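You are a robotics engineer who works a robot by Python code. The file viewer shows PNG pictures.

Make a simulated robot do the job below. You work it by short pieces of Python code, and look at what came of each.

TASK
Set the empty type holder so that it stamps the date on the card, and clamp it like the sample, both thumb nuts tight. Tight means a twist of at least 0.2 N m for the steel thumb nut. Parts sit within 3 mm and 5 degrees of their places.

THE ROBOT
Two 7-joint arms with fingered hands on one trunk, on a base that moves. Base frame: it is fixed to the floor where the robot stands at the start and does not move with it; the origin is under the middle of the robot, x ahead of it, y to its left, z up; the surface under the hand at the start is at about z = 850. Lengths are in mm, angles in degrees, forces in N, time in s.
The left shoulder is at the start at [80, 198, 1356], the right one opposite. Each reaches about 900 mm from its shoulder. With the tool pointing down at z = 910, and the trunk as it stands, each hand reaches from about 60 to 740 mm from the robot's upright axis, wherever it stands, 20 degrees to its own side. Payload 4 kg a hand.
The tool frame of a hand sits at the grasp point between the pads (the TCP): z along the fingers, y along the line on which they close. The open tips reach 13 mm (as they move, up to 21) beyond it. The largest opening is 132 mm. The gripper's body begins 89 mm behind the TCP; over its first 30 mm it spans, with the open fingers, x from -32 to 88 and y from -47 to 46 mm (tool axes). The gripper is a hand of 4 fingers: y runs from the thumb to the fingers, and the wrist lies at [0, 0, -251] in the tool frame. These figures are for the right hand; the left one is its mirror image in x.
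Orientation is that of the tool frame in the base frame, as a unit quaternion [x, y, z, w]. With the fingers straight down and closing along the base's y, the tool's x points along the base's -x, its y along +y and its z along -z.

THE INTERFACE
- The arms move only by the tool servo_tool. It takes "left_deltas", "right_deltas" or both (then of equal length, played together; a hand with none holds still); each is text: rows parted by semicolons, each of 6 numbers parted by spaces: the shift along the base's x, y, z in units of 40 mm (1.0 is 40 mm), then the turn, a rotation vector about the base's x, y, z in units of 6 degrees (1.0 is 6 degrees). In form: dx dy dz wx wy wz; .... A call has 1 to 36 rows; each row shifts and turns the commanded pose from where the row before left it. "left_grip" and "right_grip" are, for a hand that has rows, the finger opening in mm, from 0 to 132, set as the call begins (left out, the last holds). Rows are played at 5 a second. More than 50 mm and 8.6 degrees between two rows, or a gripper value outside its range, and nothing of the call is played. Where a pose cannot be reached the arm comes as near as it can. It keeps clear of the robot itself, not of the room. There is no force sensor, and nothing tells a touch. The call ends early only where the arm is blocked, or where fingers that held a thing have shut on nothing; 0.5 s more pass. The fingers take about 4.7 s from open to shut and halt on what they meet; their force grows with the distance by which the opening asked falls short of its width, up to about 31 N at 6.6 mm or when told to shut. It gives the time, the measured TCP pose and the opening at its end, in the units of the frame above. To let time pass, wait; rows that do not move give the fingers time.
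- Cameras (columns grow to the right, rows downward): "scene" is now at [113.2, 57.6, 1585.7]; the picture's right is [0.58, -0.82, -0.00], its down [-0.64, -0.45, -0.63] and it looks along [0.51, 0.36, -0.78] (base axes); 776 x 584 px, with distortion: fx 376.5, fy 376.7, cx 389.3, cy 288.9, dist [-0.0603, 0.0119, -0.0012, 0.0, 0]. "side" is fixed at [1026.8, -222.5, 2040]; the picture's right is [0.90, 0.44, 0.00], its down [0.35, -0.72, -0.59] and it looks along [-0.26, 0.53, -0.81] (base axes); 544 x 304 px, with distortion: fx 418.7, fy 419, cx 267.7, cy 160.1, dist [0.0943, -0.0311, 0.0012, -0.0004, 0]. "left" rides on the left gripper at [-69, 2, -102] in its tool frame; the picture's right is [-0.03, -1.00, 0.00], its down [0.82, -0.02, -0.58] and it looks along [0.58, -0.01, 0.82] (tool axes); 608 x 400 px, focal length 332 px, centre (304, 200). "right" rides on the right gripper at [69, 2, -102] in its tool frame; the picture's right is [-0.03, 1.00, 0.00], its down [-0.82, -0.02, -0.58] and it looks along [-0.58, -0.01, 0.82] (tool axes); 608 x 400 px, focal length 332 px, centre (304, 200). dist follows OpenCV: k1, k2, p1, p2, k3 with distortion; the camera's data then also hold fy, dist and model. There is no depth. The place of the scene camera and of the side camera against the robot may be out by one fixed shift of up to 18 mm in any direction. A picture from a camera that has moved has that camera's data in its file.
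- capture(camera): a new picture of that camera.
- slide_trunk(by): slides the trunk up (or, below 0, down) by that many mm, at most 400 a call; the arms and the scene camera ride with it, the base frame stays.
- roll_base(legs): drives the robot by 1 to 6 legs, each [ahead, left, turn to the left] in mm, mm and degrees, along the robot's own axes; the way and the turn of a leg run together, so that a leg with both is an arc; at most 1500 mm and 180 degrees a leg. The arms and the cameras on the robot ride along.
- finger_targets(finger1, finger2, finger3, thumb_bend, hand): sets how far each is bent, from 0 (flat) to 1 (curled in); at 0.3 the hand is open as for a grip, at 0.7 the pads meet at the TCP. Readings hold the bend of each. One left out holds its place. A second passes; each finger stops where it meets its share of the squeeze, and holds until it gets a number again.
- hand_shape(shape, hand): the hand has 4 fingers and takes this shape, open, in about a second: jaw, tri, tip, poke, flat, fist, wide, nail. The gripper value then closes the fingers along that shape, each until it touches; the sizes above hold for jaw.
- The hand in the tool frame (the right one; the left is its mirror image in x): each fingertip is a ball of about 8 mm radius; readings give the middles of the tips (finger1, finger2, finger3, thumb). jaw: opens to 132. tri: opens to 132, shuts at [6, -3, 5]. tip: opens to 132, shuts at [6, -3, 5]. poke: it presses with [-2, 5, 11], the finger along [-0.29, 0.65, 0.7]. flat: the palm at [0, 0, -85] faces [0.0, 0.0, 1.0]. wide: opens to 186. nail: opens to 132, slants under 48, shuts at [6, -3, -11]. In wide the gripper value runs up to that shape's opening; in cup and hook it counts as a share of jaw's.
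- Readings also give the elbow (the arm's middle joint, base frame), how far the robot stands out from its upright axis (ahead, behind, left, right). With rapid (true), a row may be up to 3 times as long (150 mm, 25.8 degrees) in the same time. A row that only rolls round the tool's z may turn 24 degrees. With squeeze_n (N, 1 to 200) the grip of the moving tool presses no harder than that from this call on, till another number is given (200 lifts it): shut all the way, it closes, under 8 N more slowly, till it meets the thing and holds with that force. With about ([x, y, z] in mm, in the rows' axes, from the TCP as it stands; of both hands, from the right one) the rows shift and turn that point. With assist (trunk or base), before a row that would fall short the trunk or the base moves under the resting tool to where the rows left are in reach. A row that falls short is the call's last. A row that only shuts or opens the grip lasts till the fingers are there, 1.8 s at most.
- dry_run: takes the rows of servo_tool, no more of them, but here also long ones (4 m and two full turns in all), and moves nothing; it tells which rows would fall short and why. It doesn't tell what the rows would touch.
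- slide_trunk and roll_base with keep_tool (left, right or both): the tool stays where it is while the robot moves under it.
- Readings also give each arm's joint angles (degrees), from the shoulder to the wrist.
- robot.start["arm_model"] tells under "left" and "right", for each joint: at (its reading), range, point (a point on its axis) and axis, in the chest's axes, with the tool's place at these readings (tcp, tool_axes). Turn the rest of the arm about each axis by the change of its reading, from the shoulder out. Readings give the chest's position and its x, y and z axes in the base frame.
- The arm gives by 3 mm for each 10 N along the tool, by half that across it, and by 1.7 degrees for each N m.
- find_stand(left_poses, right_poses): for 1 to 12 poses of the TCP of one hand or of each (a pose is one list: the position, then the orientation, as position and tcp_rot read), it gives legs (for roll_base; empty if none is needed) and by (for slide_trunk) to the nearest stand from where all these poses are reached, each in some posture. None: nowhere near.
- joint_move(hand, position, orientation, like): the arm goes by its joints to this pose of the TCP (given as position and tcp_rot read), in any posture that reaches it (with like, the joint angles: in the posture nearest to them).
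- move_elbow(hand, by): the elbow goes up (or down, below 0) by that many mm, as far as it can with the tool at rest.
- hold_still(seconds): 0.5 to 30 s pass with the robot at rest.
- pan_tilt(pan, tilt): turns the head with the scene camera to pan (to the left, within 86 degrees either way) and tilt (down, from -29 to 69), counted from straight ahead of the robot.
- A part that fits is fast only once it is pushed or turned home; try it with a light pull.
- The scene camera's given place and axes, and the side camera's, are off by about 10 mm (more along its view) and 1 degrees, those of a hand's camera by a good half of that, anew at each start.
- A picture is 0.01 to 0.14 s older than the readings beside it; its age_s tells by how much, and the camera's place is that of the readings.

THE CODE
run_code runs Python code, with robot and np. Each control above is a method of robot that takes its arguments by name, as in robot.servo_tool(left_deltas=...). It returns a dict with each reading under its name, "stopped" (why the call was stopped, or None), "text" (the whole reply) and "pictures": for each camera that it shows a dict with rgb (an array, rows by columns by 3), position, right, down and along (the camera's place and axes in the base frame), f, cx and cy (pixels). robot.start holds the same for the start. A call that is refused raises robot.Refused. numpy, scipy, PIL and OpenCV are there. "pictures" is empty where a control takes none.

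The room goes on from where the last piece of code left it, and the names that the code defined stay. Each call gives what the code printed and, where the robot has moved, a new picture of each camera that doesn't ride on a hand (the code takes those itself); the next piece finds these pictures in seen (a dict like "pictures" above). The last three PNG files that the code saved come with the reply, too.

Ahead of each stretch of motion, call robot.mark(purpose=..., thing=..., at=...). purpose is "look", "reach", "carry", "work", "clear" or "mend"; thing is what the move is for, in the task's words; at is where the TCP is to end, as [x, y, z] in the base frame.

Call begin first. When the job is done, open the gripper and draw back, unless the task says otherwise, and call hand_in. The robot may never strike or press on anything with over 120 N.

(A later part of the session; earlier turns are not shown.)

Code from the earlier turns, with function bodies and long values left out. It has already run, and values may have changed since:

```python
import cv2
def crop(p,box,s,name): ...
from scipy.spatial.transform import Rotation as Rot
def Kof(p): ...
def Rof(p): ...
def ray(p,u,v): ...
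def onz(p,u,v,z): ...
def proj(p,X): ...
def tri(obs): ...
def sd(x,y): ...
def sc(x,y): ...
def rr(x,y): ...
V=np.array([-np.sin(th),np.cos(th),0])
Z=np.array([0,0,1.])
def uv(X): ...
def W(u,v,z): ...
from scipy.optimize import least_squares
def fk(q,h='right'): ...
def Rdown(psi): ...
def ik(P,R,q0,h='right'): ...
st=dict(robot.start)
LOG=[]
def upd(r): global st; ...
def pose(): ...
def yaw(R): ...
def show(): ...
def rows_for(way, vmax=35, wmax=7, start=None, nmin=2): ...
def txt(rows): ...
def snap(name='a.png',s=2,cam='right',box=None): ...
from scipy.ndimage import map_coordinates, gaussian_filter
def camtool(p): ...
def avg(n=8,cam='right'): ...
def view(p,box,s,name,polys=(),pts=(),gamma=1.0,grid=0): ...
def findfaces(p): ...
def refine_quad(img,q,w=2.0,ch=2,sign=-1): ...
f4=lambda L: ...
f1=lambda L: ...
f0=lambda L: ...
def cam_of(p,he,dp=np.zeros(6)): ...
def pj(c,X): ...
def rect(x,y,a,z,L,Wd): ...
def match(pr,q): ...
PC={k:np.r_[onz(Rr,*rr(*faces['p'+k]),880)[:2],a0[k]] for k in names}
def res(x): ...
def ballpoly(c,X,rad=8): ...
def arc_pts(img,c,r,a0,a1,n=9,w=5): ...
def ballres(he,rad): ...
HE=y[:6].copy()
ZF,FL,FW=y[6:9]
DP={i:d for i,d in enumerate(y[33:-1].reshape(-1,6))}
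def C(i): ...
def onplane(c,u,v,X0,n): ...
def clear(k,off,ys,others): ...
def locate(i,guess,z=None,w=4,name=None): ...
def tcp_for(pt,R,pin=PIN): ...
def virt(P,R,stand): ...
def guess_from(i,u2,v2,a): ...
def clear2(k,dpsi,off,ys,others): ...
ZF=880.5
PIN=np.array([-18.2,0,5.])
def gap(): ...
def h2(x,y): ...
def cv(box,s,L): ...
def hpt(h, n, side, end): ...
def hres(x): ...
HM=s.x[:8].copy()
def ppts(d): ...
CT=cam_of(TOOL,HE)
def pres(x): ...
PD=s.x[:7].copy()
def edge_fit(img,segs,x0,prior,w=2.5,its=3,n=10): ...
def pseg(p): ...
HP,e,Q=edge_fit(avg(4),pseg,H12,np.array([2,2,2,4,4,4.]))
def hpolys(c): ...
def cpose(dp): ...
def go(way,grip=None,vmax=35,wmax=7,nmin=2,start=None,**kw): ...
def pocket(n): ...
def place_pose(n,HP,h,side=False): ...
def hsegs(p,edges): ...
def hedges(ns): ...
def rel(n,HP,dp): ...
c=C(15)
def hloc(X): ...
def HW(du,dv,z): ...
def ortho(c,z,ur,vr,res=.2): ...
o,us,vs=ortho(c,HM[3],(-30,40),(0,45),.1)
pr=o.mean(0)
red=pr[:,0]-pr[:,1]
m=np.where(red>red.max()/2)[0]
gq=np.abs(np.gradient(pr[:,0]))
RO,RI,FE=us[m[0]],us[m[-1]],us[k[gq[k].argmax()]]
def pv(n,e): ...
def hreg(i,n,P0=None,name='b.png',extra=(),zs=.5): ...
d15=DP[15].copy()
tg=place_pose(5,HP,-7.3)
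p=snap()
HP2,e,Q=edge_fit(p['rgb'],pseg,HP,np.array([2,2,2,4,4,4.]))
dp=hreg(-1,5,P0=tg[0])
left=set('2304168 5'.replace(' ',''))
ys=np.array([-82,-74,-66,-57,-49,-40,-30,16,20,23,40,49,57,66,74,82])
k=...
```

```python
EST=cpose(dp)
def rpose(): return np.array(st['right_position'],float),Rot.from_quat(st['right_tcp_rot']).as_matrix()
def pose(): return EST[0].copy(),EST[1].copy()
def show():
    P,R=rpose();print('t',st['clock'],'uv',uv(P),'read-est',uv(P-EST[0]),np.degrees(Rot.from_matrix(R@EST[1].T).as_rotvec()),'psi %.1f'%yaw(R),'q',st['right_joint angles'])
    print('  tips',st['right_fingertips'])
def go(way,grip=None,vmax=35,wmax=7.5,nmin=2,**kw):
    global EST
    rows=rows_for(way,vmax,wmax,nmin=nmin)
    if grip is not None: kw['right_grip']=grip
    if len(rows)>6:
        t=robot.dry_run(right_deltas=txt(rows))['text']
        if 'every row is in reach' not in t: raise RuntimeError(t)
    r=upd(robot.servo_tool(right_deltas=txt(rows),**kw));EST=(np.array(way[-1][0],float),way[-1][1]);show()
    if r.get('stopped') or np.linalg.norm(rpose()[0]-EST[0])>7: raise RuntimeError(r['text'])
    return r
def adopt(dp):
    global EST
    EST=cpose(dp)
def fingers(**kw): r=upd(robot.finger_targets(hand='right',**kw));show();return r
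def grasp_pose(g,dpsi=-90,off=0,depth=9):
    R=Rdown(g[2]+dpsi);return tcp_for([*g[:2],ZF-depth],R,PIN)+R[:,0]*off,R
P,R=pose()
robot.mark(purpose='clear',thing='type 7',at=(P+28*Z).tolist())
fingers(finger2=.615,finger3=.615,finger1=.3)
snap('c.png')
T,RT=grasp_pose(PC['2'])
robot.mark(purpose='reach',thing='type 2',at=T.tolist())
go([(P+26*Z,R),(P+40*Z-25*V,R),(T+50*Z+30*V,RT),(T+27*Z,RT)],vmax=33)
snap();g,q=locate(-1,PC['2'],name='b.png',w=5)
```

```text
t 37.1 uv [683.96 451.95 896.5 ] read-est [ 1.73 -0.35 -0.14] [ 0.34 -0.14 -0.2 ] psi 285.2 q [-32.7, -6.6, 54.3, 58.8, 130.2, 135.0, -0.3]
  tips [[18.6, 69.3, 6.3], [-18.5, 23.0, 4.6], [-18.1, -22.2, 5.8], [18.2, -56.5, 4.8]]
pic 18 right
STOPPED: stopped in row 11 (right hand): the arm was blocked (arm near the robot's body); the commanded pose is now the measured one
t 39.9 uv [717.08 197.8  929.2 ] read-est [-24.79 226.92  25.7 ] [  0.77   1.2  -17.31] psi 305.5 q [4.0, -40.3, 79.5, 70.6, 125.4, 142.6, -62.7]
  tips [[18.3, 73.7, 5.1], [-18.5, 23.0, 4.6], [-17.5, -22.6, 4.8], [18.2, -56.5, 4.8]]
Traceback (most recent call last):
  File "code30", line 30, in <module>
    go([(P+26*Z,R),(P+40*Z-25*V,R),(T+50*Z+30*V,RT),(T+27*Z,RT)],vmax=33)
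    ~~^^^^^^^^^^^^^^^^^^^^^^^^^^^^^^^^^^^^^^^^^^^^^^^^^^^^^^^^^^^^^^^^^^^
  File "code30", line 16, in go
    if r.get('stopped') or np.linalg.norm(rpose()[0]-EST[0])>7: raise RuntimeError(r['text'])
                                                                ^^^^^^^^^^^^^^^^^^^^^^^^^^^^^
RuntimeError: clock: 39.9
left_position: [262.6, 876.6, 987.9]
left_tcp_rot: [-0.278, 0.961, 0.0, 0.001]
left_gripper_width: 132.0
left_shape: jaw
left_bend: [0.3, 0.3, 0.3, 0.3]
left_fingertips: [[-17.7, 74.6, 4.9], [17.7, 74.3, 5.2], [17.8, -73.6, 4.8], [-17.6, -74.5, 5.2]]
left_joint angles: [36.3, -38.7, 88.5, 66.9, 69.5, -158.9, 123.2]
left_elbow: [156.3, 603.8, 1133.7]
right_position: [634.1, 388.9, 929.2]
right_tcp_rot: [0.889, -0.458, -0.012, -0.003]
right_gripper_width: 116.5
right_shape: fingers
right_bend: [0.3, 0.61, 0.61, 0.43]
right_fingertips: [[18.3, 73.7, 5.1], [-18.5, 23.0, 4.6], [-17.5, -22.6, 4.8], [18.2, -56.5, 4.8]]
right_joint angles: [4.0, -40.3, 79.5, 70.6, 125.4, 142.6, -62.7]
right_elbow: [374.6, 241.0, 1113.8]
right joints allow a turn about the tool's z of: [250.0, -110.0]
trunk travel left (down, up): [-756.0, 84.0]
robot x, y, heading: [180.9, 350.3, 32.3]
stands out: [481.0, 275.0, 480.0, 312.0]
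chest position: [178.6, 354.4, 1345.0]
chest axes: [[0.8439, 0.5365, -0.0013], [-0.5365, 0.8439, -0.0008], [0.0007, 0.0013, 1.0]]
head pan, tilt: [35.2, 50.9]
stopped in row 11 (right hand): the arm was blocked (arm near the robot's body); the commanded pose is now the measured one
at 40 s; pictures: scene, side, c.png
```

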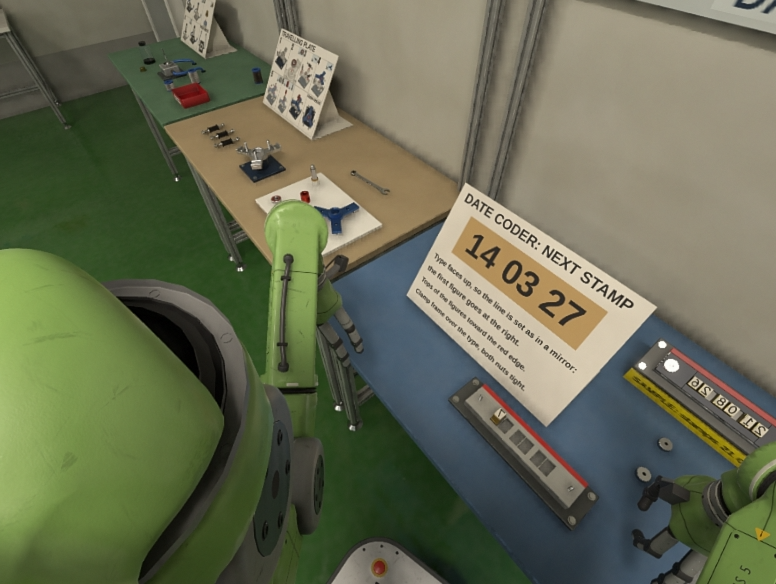

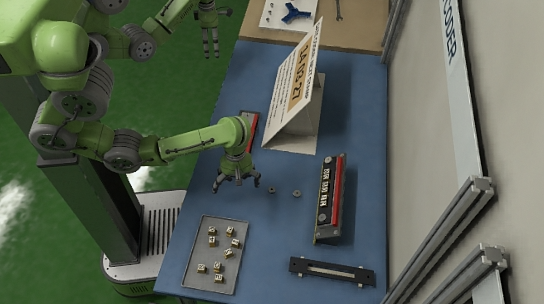

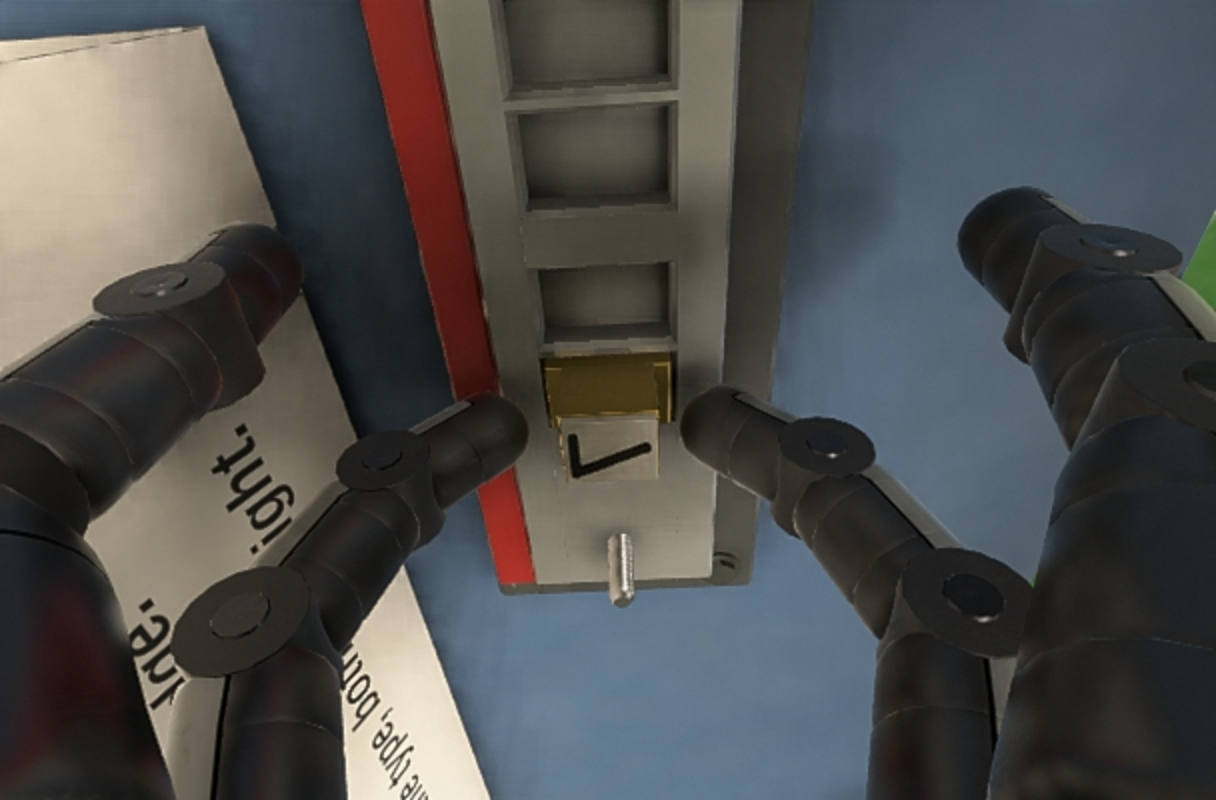

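```python
EST=rpose()
def chest(P,R):
    A=np.array(st['chest axes']).T;return A.T@(P-np.array(st['chest position'])),A.T@R
def manifold(P,R,dz=0,j3s=(80,65,50,35,20,5,-10)):
    Pc,Rc=chest(P-dz*Z,R);q=np.array(st['right_joint angles'])
    for j3 in j3s:
        def f(y):
            p,r_,_=fk(np.r_[y[:2],j3,y[2:]]);return np.r_[p-Pc,300*Rot.from_matrix(r_@Rc.T).as_rotvec()]
        s=least_squares(f,np.r_[q[:2],q[3:]]);q=np.r_[s.x[:2],j3,s.x[2:]];print('  ',q.round(),'elbow z %.0f'%(fk(q)[2][3][2]+st['chest position'][2]+dz),'err %.1f'%np.linalg.norm(s.fun))
print('now');manifold(*EST)
print('now, trunk +70');manifold(*EST,dz=70)
T4,R4=grasp_pose(PC['4'],180)
print('4');manifold(T4+50*Z,R4)
print('4, +70');manifold(T4+50*Z,R4,dz=70)
```

```text
now
   [  4. -40.  80.  69. 125. 143. -62.] elbow z 1111 err 0.0
   [  4. -31.  65.  81. 114. 156. -74.] elbow z 1082 err 0.0
   [  4. -23.  50.  92.  92. 180. -96.] elbow z 1058 err 3.0
   [  4. -16.  35. 103.  92. 180. -96.] elbow z 1037 err 18.3
   [  4.  -9.  20. 113.  92. 180. -96.] elbow z 1021 err 29.5
   [  4.  -2.   5. 121.  92. 180. -96.] elbow z 1011 err 36.5
   [  4.   5. -10. 129.  92. 180. -96.] elbow z 1008 err 39.2
now, trunk +70
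   [  4. -42.  80.  58. 140. 120. -48.] elbow z 1180 err 0.0
   [  4. -34.  65.  71. 135. 129. -53.] elbow z 1150 err 0.0
   [  4. -26.  50.  83. 129. 137. -59.] elbow z 1125 err 0.0
   [  4. -18.  35.  94. 124. 145. -64.] elbow z 1105 err 0.0
   [  4. -10.  20. 104. 118. 152. -70.] elbow z 1090 err 0.0
   [  4.  -2.   5. 113. 114. 157. -74.] elbow z 1081 err 0.0
   [  4.   5. -10. 121. 112. 159. -76.] elbow z 1078 err 0.0
4
   [  34.  -50.   80.   80.  125.  141. -263.] elbow z 1110 err 0.0
   [  34.  -40.   65.   91.  114.  155. -274.] elbow z 1079 err 0.0
   [  34.  -31.   50.  101.   90.  180. -298.] elbow z 1054 err 1.8
   [  34.  -24.   35.  111.   90.  180. -298.] elbow z 1034 err 16.6
   [  34.  -17.   20.  121.   90.  180. -298.] elbow z 1019 err 27.5
   [  34.  -10.    5.  129.   90.  180. -298.] elbow z 1009 err 34.3
   [  34.   -2.  -10.  137.   90.  180. -298.] elbow z 1005 err 36.9
4, +70
   [  34.  -52.   80.   68.  140.  119. -248.] elbow z 1180 err 0.0
   [  34.  -43.   65.   80.  135.  128. -253.] elbow z 1150 err 0.0
   [  34.  -35.   50.   91.  129.  136. -259.] elbow z 1124 err 0.0
   [  34.  -26.   35.  102.  123.  144. -264.] elbow z 1104 err 0.0
   [  34.  -18.   20.  111.  118.  150. -270.] elbow z 1089 err 0.0
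   [  34.  -10.    5.  120.  114.  155. -274.] elbow z 1079 err 0.0
   [  34.   -2.  -10.  128.  112.  157. -276.] elbow z 1075 err 0.0
at 40 s; pictures: none, as the robot has not moved
```

```python
robot.mark(purpose='mend',thing='type 2',at=EST[0].tolist())
r=upd(robot.slide_trunk(by=70,keep_tool='right'));show();print(st['chest position'],st['right_elbow'])
r=upd(robot.move_elbow(hand='right',by=-(st['right_elbow'][2]-1092)));show();print(st['chest position'],st['right_elbow'],r['text'][-200:])
```

```text
t 43.1 uv [716.79 197.88 929.  ] read-est [-0.29  0.08 -0.2 ] [0. 0. 0.] psi 305.5 q [3.9, -38.5, 72.7, 69.8, 133.2, 131.6, -54.9]
  tips [[18.3, 73.7, 5.1], [-18.5, 23.0, 4.6], [-17.5, -22.6, 4.8], [18.2, -56.5, 4.8]]
[179.1, 354.4, 1391.8] [368.5, 239.2, 1140.3]
t 44.2 uv [717.04 198.02 929.2 ] read-est [-0.04  0.22  0.  ] [ 0.05 -0.16  0.15] psi 305.6 q [3.9, -24.9, 48.0, 89.3, 121.3, 147.8, -66.6]
  tips [[18.3, 73.7, 5.1], [-18.5, 23.0, 4.6], [-17.5, -22.6, 4.8], [18.2, -56.5, 4.8]]
[179.3, 354.2, 1389.8] [376.3, 242.6, 1099.2] ]
stands out: [481.0, 275.0, 480.0, 312.0]
chest position: [179.3, 354.2, 1389.8]
chest axes: [[0.8439, 0.5365, -0.0014], [-0.5365, 0.8439, -0.0003], [0.0011, 0.001, 1.0]]
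head pan, tilt: [35.2, 50.9]
at 44 s; pictures: scene, side
```

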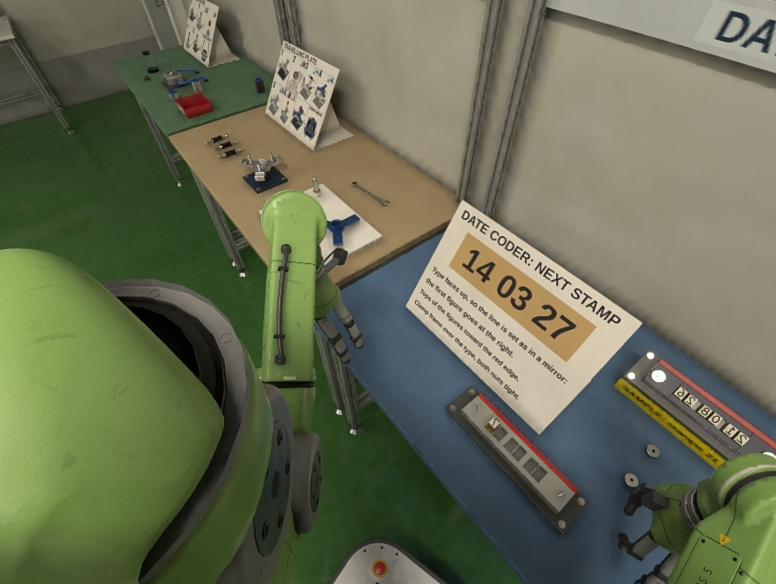

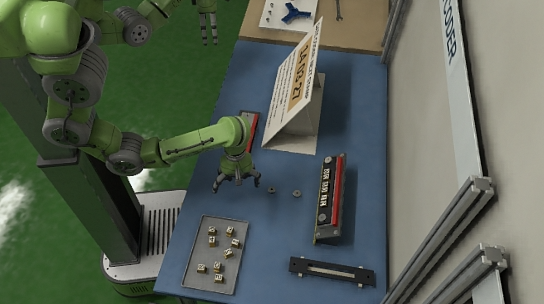

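```python
robot.mark(purpose='reach',thing='type 2',at=T.tolist())
go([(W(755,110,924),Rdown(314)),(W(752,10,918),RT),(T+27*Z,RT)],vmax=30)
print(st['chest position'])
snap();g,q=locate(-1,PC['2'],name='b.png',w=5)
```

```text
t 46.6 uv [741.32 -30.48 903.3 ] read-est [-0.54 -1.35 -0.2 ] [ 0.04 -0.25  0.11] psi 322.9 q [40.7, -16.7, 47.7, 75.6, 129.7, 135.1, -111.5]
  tips [[18.3, 73.7, 5.1], [-18.5, 23.0, 4.6], [-17.5, -22.6, 4.8], [18.2, -56.5, 4.8]]
[179.8, 353.1, 1389.6]
pic 19 right
loc [706.07 190.74  51.87] d [-0.28  1.98 -0.93] rms 4.49 free z [703.63 192.85  51.85 875.71]
at 47 s; pictures: scene, side, a.png, b.png
```

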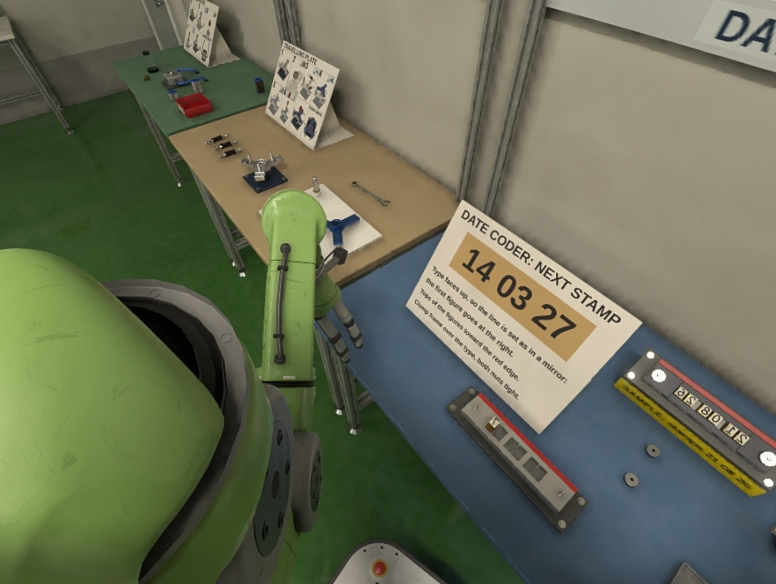

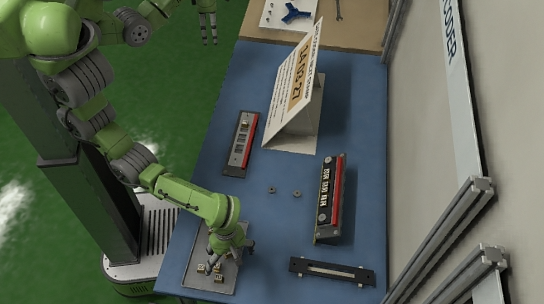

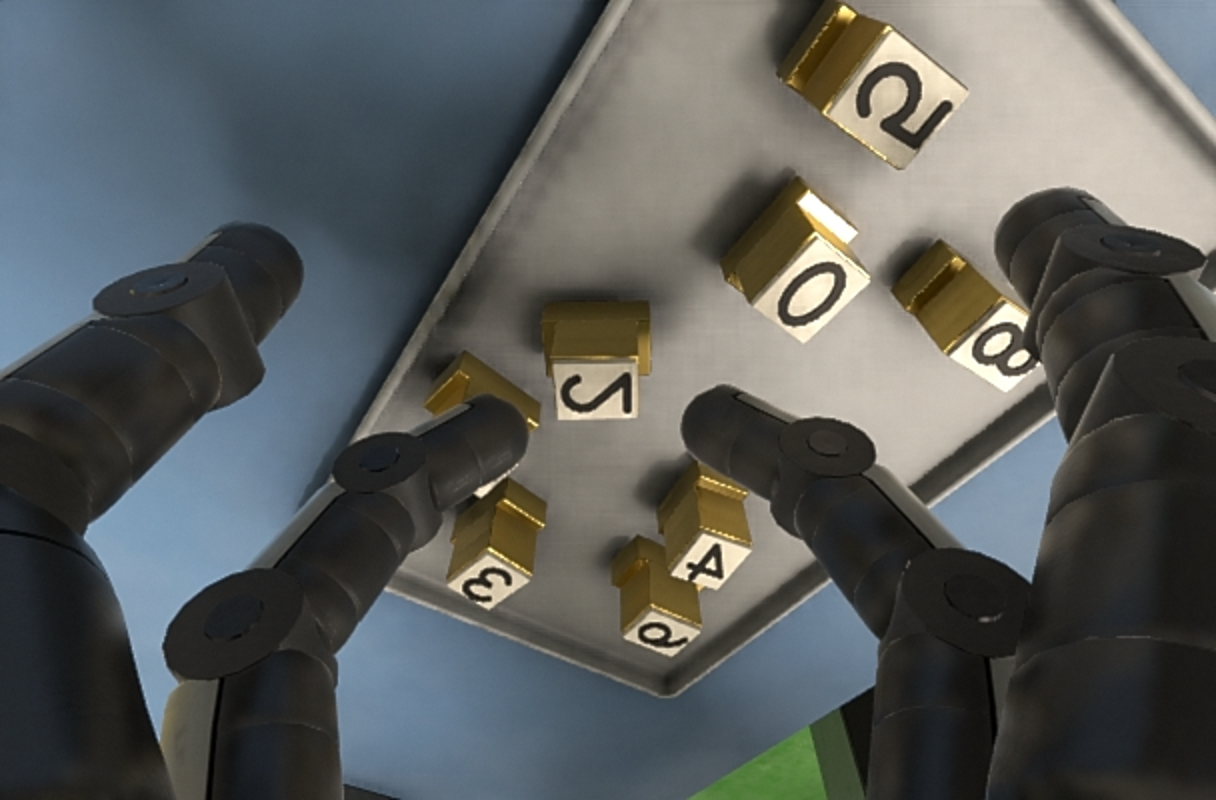

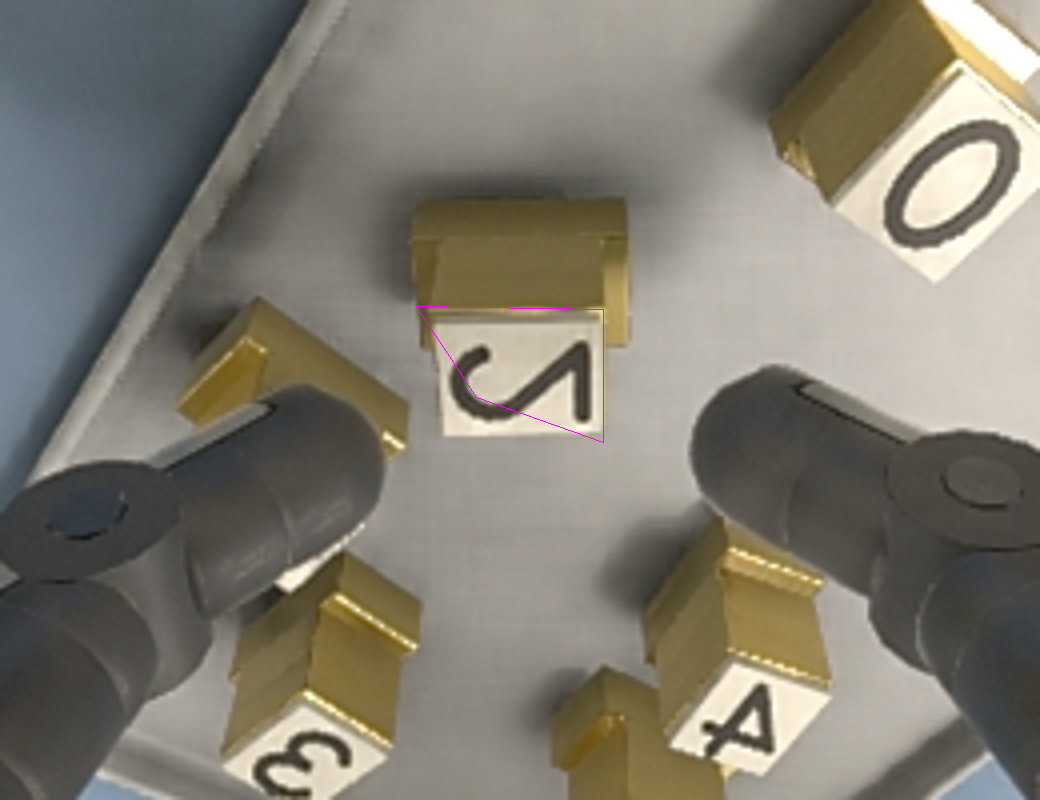

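```python
def pboxes():
    BL,BW,FLn,FWd,H,HS,HT=PD
    return [(np.array([-FWd/2,-FLn/2,HS]),np.array([FWd/2,FLn/2,H])),(np.array([-BW/2,-BL/2,HT]),np.array([BW/2,BL/2,HS])),(np.array([-FW/2,-FL/2,0]),np.array([FW/2,FL/2,HT]))]
def pwire():
    E=[]
    for b,(lo,hi) in enumerate(pboxes()):
        cs=[(lo[0],lo[1]),(lo[0],hi[1]),(hi[0],hi[1]),(hi[0],lo[1])]
        for j in range(4):
            a,c_=cs[j],cs[(j+1)%4]
            if b==0:
                E.append(((*a,hi[2]),(*c_,hi[2])))
                if j%2: E.append(((*a,lo[2]),(*c_,lo[2])))
            if b==2: E.append(((*a,0),(*c_,0)))
            else: E.append(((*a,lo[2]),(*a,hi[2])))
    E=np.array(E,float);m=E.mean(1);return np.concatenate([np.stack([E[:,0],m],1),np.stack([m,E[:,1]],1)])
def hidden(X,o,boxes):
    d=o-X
    for lo,hi in boxes:
        with np.errstate(all='ignore'): t1=(lo+.15-X)/d;t2=(hi-.15-X)/d
        a,b=np.minimum(t1,t2).max(),np.maximum(t1,t2).min()
        if b>max(a,0): return True
    return False
def fhidden(X,tips):
    o=CT['position'];d=X-o;L=np.linalg.norm(d);d=d/L
    for t in tips:
        for s_ in np.linspace(0,1,8):
            c_=np.array(t)+s_*np.array([0,np.sign(t[1])*24,-48]);k=(c_-o)@d
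            if k<L+2 and np.linalg.norm(c_-o-k*d)<9+3*s_: return True
    return False
def pfit(i,Rp,tp,prior,rng=3,name=None,zmax=99,img=None):
    # pose of a piece in the tool frame
    p=LOG[i];img=p['rgb'] if img is None else img;o=Rp.T@(CT['position']-tp)
    E=np.array([e for e in pwire() if e[:,2].max()<zmax and not any(hidden(x,o,pboxes()) or fhidden(Rp@x+tp,p['tips']) for x in (e[0]*.75+e[1]*.25,e[0]*.25+e[1]*.75))])
    RR=lambda x:Rot.from_rotvec(np.radians(x[3:])).as_matrix()@Rp
    segs=lambda x:pj(CT,E.reshape(-1,3)@RR(x).T+tp+x[:3]).reshape(-1,2,2)
    a=gaussian_filter(img.astype(float),(.8,.8,0));G=np.sqrt((np.gradient(a,axis=0)**2+np.gradient(a,axis=1)**2).sum(2))**.5
    t=np.linspace(.1,.9,6)[None,:,None];best=(-1,0)
    for dx in np.arange(-rng,rng+.01,.33):
        for dy in np.arange(-rng,rng+.01,.33):
            for da in (-2,0,2):
                x=np.array([dx,dy,0,0,0,da]);Sg=segs(x);q=(Sg[:,:1]*(1-t)+Sg[:,1:]*t).reshape(-1,2);s_=map_coordinates(G,[q[:,1],q[:,0]],order=1).sum()
                if s_>best[0]:best=(s_,x)
    x,e,Q=edge_fit(img,segs,best[1],np.array(prior,float),w=1.5,its=3,n=6)
    if name:
        m=pj(CT,tp)[0].astype(int);view(img,(m[0]-90,m[1]-85,m[0]+90,m[1]+45),5,name,polys=list(segs(x)),gamma=.7)
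    print('pfit d',x,'med %.2f'%e,len(E));return RR(x),tp+x[:3]
def locate2(i,g,name='b.png',rng=3,z=None):
    p=LOG[i];Rp,tp=pfit(i,p['R'].T@Rdown(g[2]-90),p['R'].T@(np.r_[g[:2],ZF if z is None else z]-p['P']),[3,3,.3,.2,.2,4],rng,name)
    X=p['P']+p['R']@tp;o=np.r_[X[:2],(yaw(p['R']@Rp)+90-g[2]+180)%360-180+g[2]];print('piece',o,'z %.1f'%X[2],'d',o-g);return o
g=locate2(19,PC['2'])
for k in '05': locate2(19,PC[k],name=None)
g1=locate2(13,PC['1'],name='c.png')
```

```text
pfit d [-3.52 -1.91  0.24  0.08  0.1   0.6 ] med 0.21 22
piece [704.71 192.41  52.2 ] z 880.3 d [-1.64  3.65 -0.6 ]
pfit d [-3.02 -0.73  0.52  1.05 -1.17  1.39] med 0.25 27
piece [695.63 143.04 -76.78] z 880.0 d [-1.96  2.4  -1.39]
pfit d [-2.73 -1.13 -0.28  0.26 -0.39  1.47] med 0.51 24
piece [717.97 114.16 198.15] z 880.8 d [-1.49  2.55 -1.47]
pfit d [-2.24 -1.89  0.12  0.07 -0.01  1.81] med 0.44 16
piece [710.69 227.69 186.2 ] z 880.4 d [ 1.28  2.63 -1.8 ]
at 47 s; pictures: b.png, c.png
```

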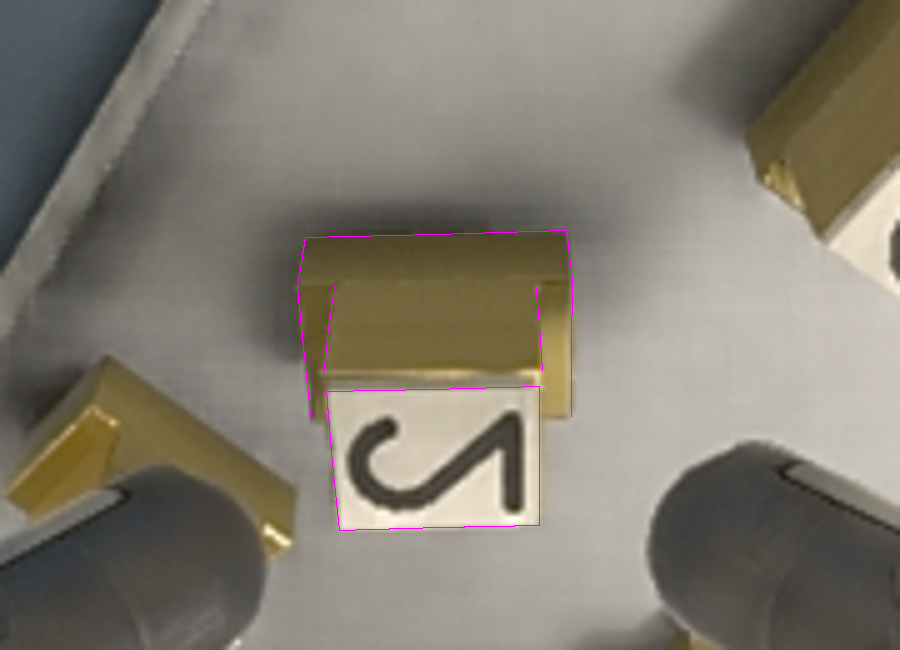

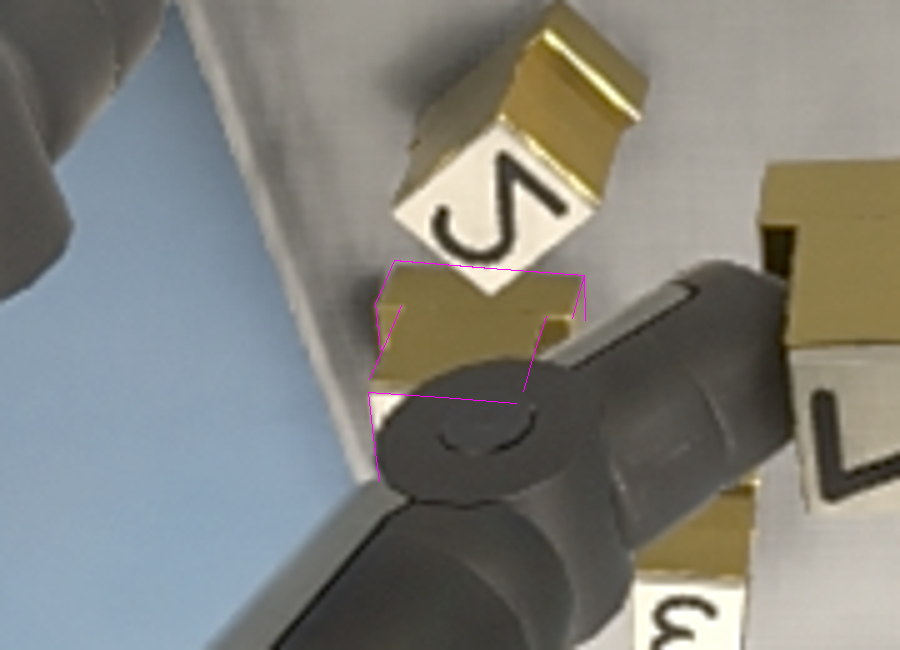

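```python
PC['1']=g1-[0,1,0]
for k in PC: PC[k]=PC[k]+[-1.7,2.8,-.5]
PC['2']=g
def held(i=-1,side=False,name='c.png',zmax=99,x0=None):
    Rp0=Rot.from_euler('z',-90 if side else 0,degrees=True).as_matrix()
    Rp,tp=pfit(i,Rp0,np.array([-18.3,0,-2.5]) if x0 is None else np.array(x0),[2,2,1.2,3,3,4],1.5,name,zmax)
    h=np.r_[tp,np.degrees(Rot.from_matrix(Rp).as_rotvec())];print('held',h);return h
T,RT=grasp_pose(g,depth=9.3)
go([(T+19*Z,RT),(T,RT)],vmax=10)
fingers(finger2=.7,finger3=.7)
snap();HP=held()
```

```text
t 47.6 uv [740.85 -26.7  875.7 ] read-est [-0.29 -1.43 -0.5 ] [ 0.07 -0.15  0.09] psi 322.3 q [40.1, -15.8, 42.8, 76.0, 133.7, 129.0, -106.3]
  tips [[18.3, 73.7, 5.1], [-18.5, 23.0, 4.6], [-17.9, -22.7, 5.9], [18.2, -56.5, 4.8]]
t 48.5 uv [740.58 -26.2  877.2 ] read-est [-0.57 -0.93  1.  ] [ 0.03 -0.25  0.24] psi 322.4 q [40.2, -15.6, 42.9, 75.9, 133.5, 129.2, -106.6]
  tips [[18.3, 73.7, 5.1], [-18.1, 16.2, 7.9], [-18.1, -15.3, 8.1], [18.2, -56.5, 4.8]]
pic 20 right
pfit d [ 1.85  0.61 -0.5   0.16  0.45 -0.52] med 0.23 18
held [-16.45   0.61  -3.     0.16   0.45  -0.52]
at 49 s; pictures: scene, side, a.png, c.png
```

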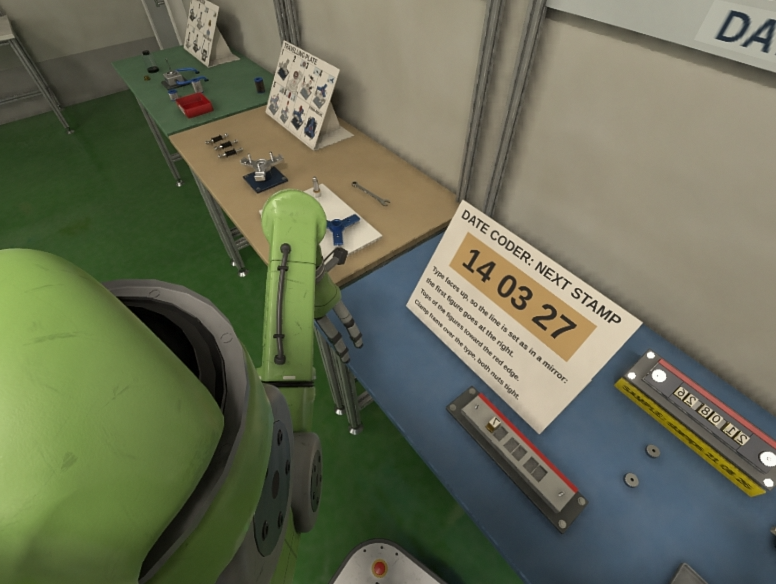

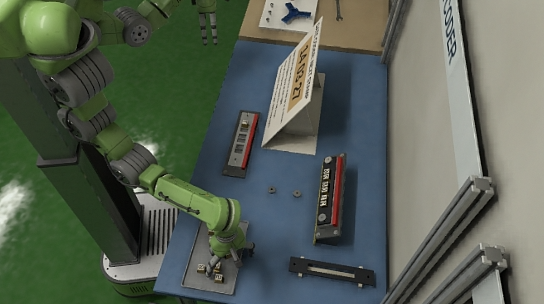

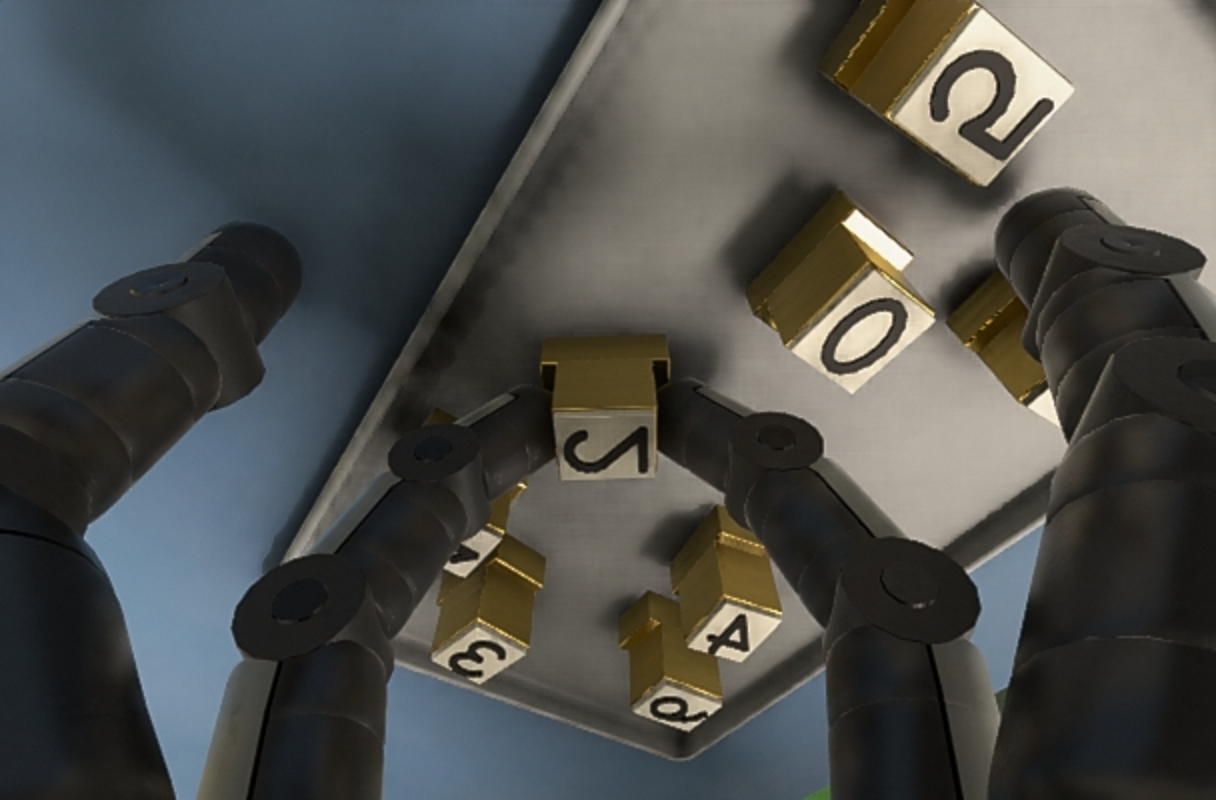

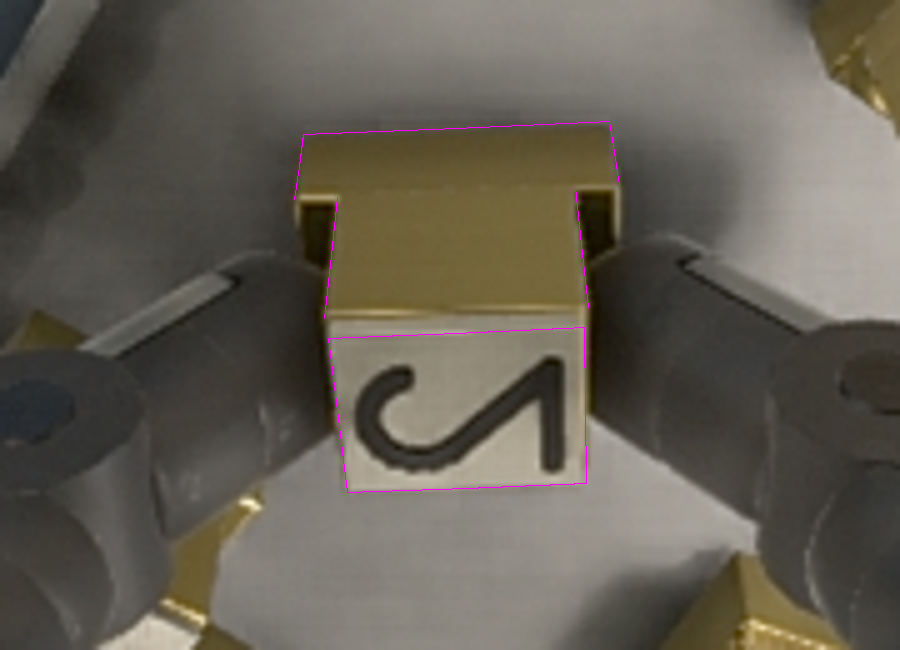

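```python
def carry(n,HP,psis,side=False,dv=-2.5):
    P,R=pose();Tp,Rp=place_pose(n,HP,5,side);Tp=Tp+dv*V
    f=lambda s:Rdown(psis[0]+s*(psis[1]-psis[0]))
    pu=uv(P)
    go([(np.r_[P[:2],893],R)],vmax=12) if 0 else None
    way=[(np.r_[P[:2],912],R),(W(pu[0]+8,pu[1]+12,922),f(.04)),(W(765,135,924),f(.4)),(W(740,270,927),f(.8)),(np.r_[Tp[:2],926]+W(6,-10,0),Rp),(Tp+8*Z,Rp),(Tp,Rp)]
    go(way,vmax=28);print(st['chest position'],gap())
robot.mark(purpose='carry',thing='type 2',at=place_pose(4,HP,-7.5)[0].tolist())
carry(4,HP,(yaw(pose()[1]),286.4))
snap();HP=held(x0=HP[:3]);dp=hreg(-1,4);rel(4,HP,dp)
```

```text
t 53.1 uv [682.59 432.05 908.2 ] read-est [0.2  0.28 0.08] [ 0.05  0.11 -0.08] psi 285.8 q [-31.1, 2.2, 25.2, 82.4, 125.6, 141.2, -7.0]
  tips [[18.3, 73.7, 5.1], [-18.3, 15.6, 8.8], [-18.1, -15.3, 8.1], [18.2, -56.5, 4.8]]
[179.4, 354.2, 1388.0] 30.90857486200229
pic 21 right
pfit d [ 0.9   0.12  1.01  1.37 -1.63 -0.29] med 0.18 18
held [-15.55   0.73  -1.99   1.37  -1.63  -0.29]
dp [-0.68 -0.6  -0.98 -0.12  0.07  0.15] med 0.49
foot - pocket (u,v,z) [-0.44 -2.79  3.  ] yaw -0.07 tilt [0.51 2.22]
at 53 s; pictures: scene, side, a.png, c.png, b.png
```

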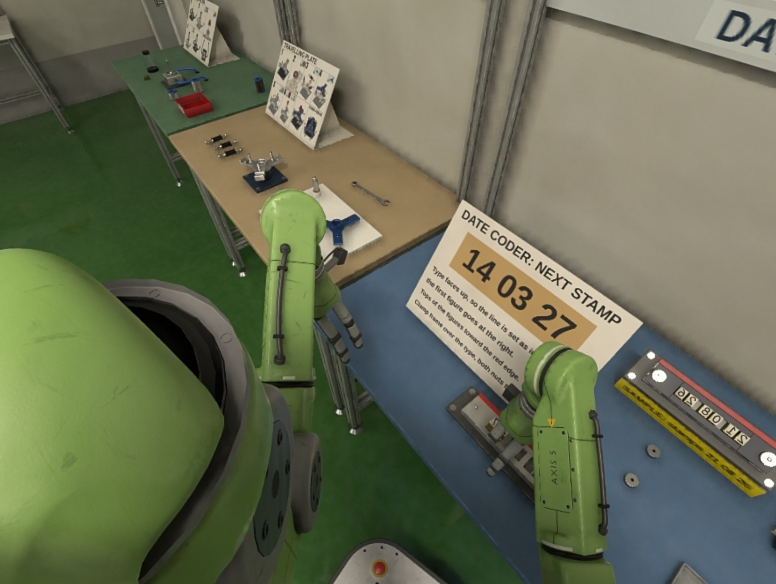

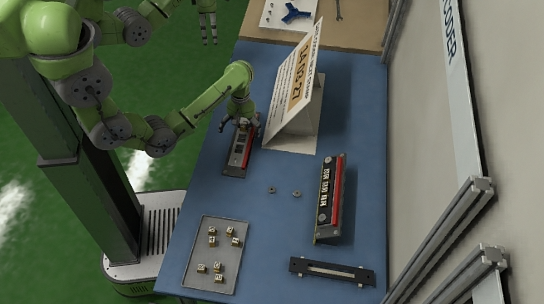

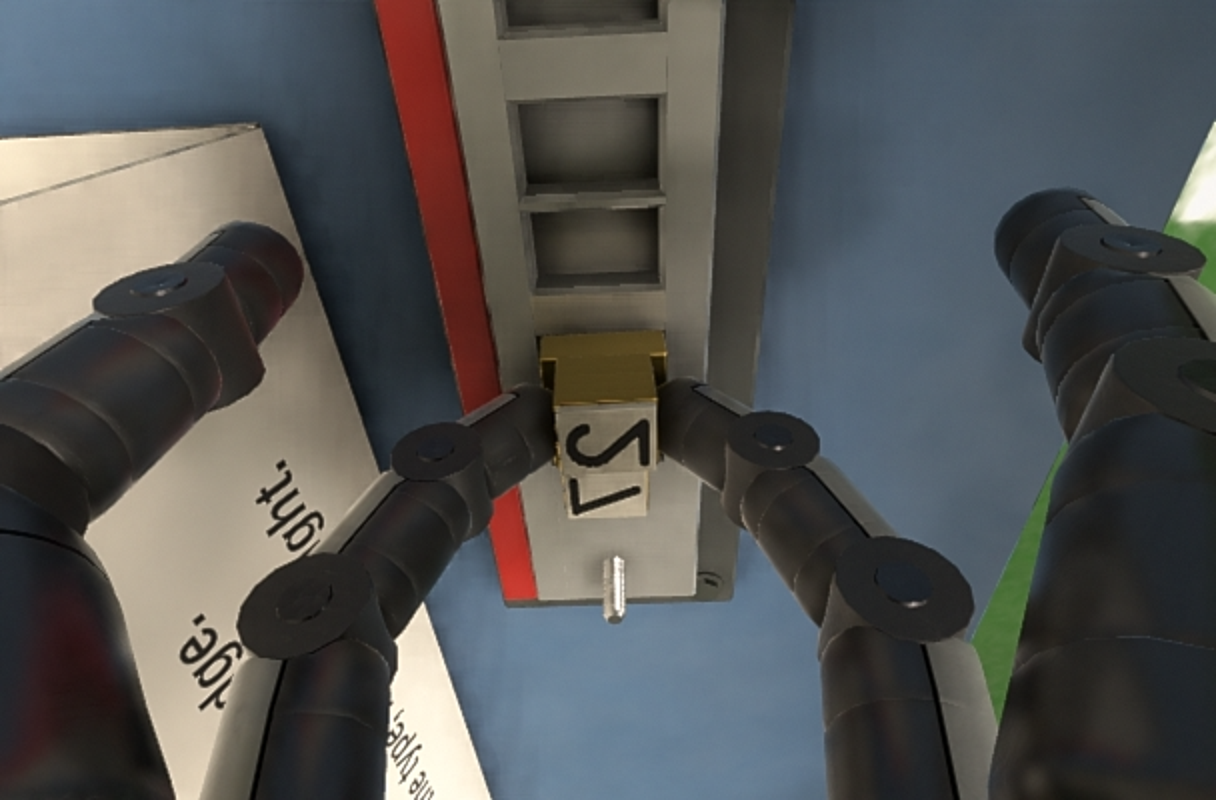

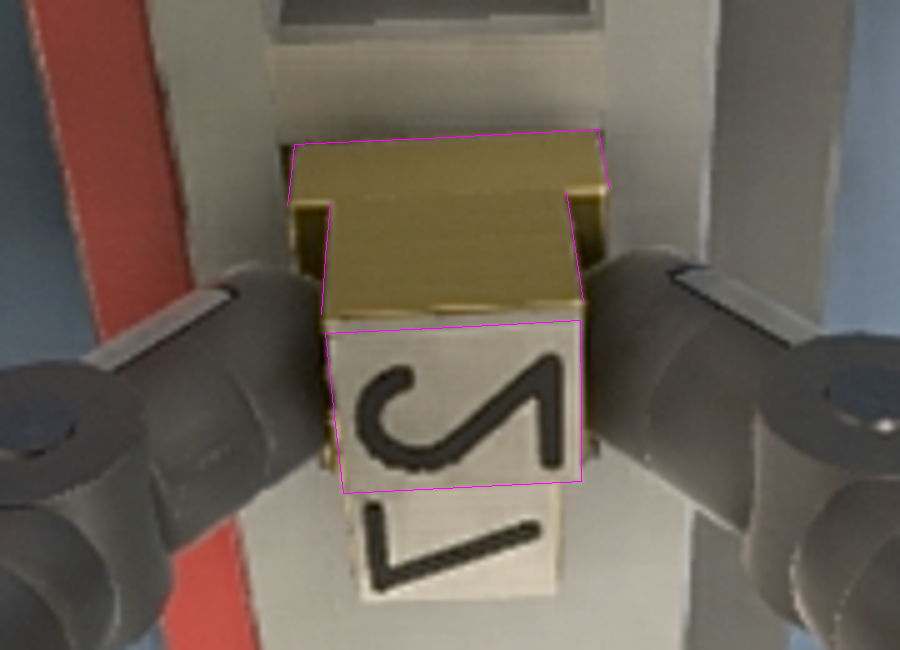

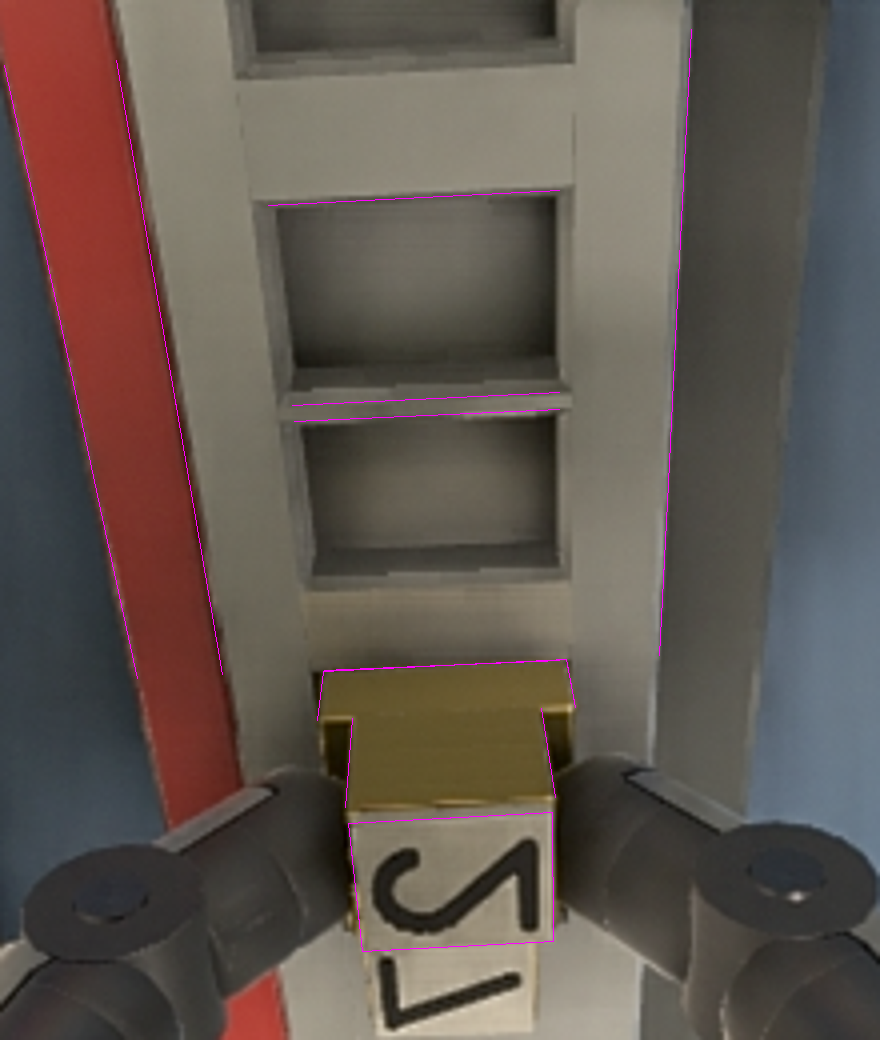

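```python
def insert(n,HP,dp,side=False):
    global EST
    adopt(dp);a=place_pose(n,HP,2.2,side);b=place_pose(n,HP,-7.4,side)
    rows=rows_for([a],vmax=6,nmin=2)+rows_for([b],vmax=4,start=a)
    r=upd(robot.servo_tool(right_deltas=txt(rows)));EST=b;show()
insert(4,HP,dp)
snap();h2_=held(x0=HP[:3],zmax=19);dp=hreg(-1,4,zs=1);rel(4,h2_,dp)
```

```text
t 54.8 uv [683.21 434.58 897.4 ] read-est [ 0.68 -0.52  0.11] [-0.07  0.08 -0.22] psi 286.0 q [-31.8, 4.9, 23.9, 78.6, 124.9, 141.2, -6.6]
  tips [[18.3, 73.7, 5.1], [-18.3, 15.6, 8.8], [-18.1, -15.3, 8.1], [18.2, -56.5, 4.8]]
pic 22 right
pfit d [-0.07 -0.05  0.04  1.42 -1.88 -0.42] med 0.16 12
held [-15.62   0.68  -1.94   1.42  -1.88  -0.42]
dp [-0.48  0.04 -0.   -0.06 -0.02 -0.08] med 0.22
foot - pocket (u,v,z) [-0.36  0.34 -7.47] yaw 0.04 tilt [-0.01  0.2 ]
at 55 s; pictures: scene, side, a.png, c.png, b.png
```

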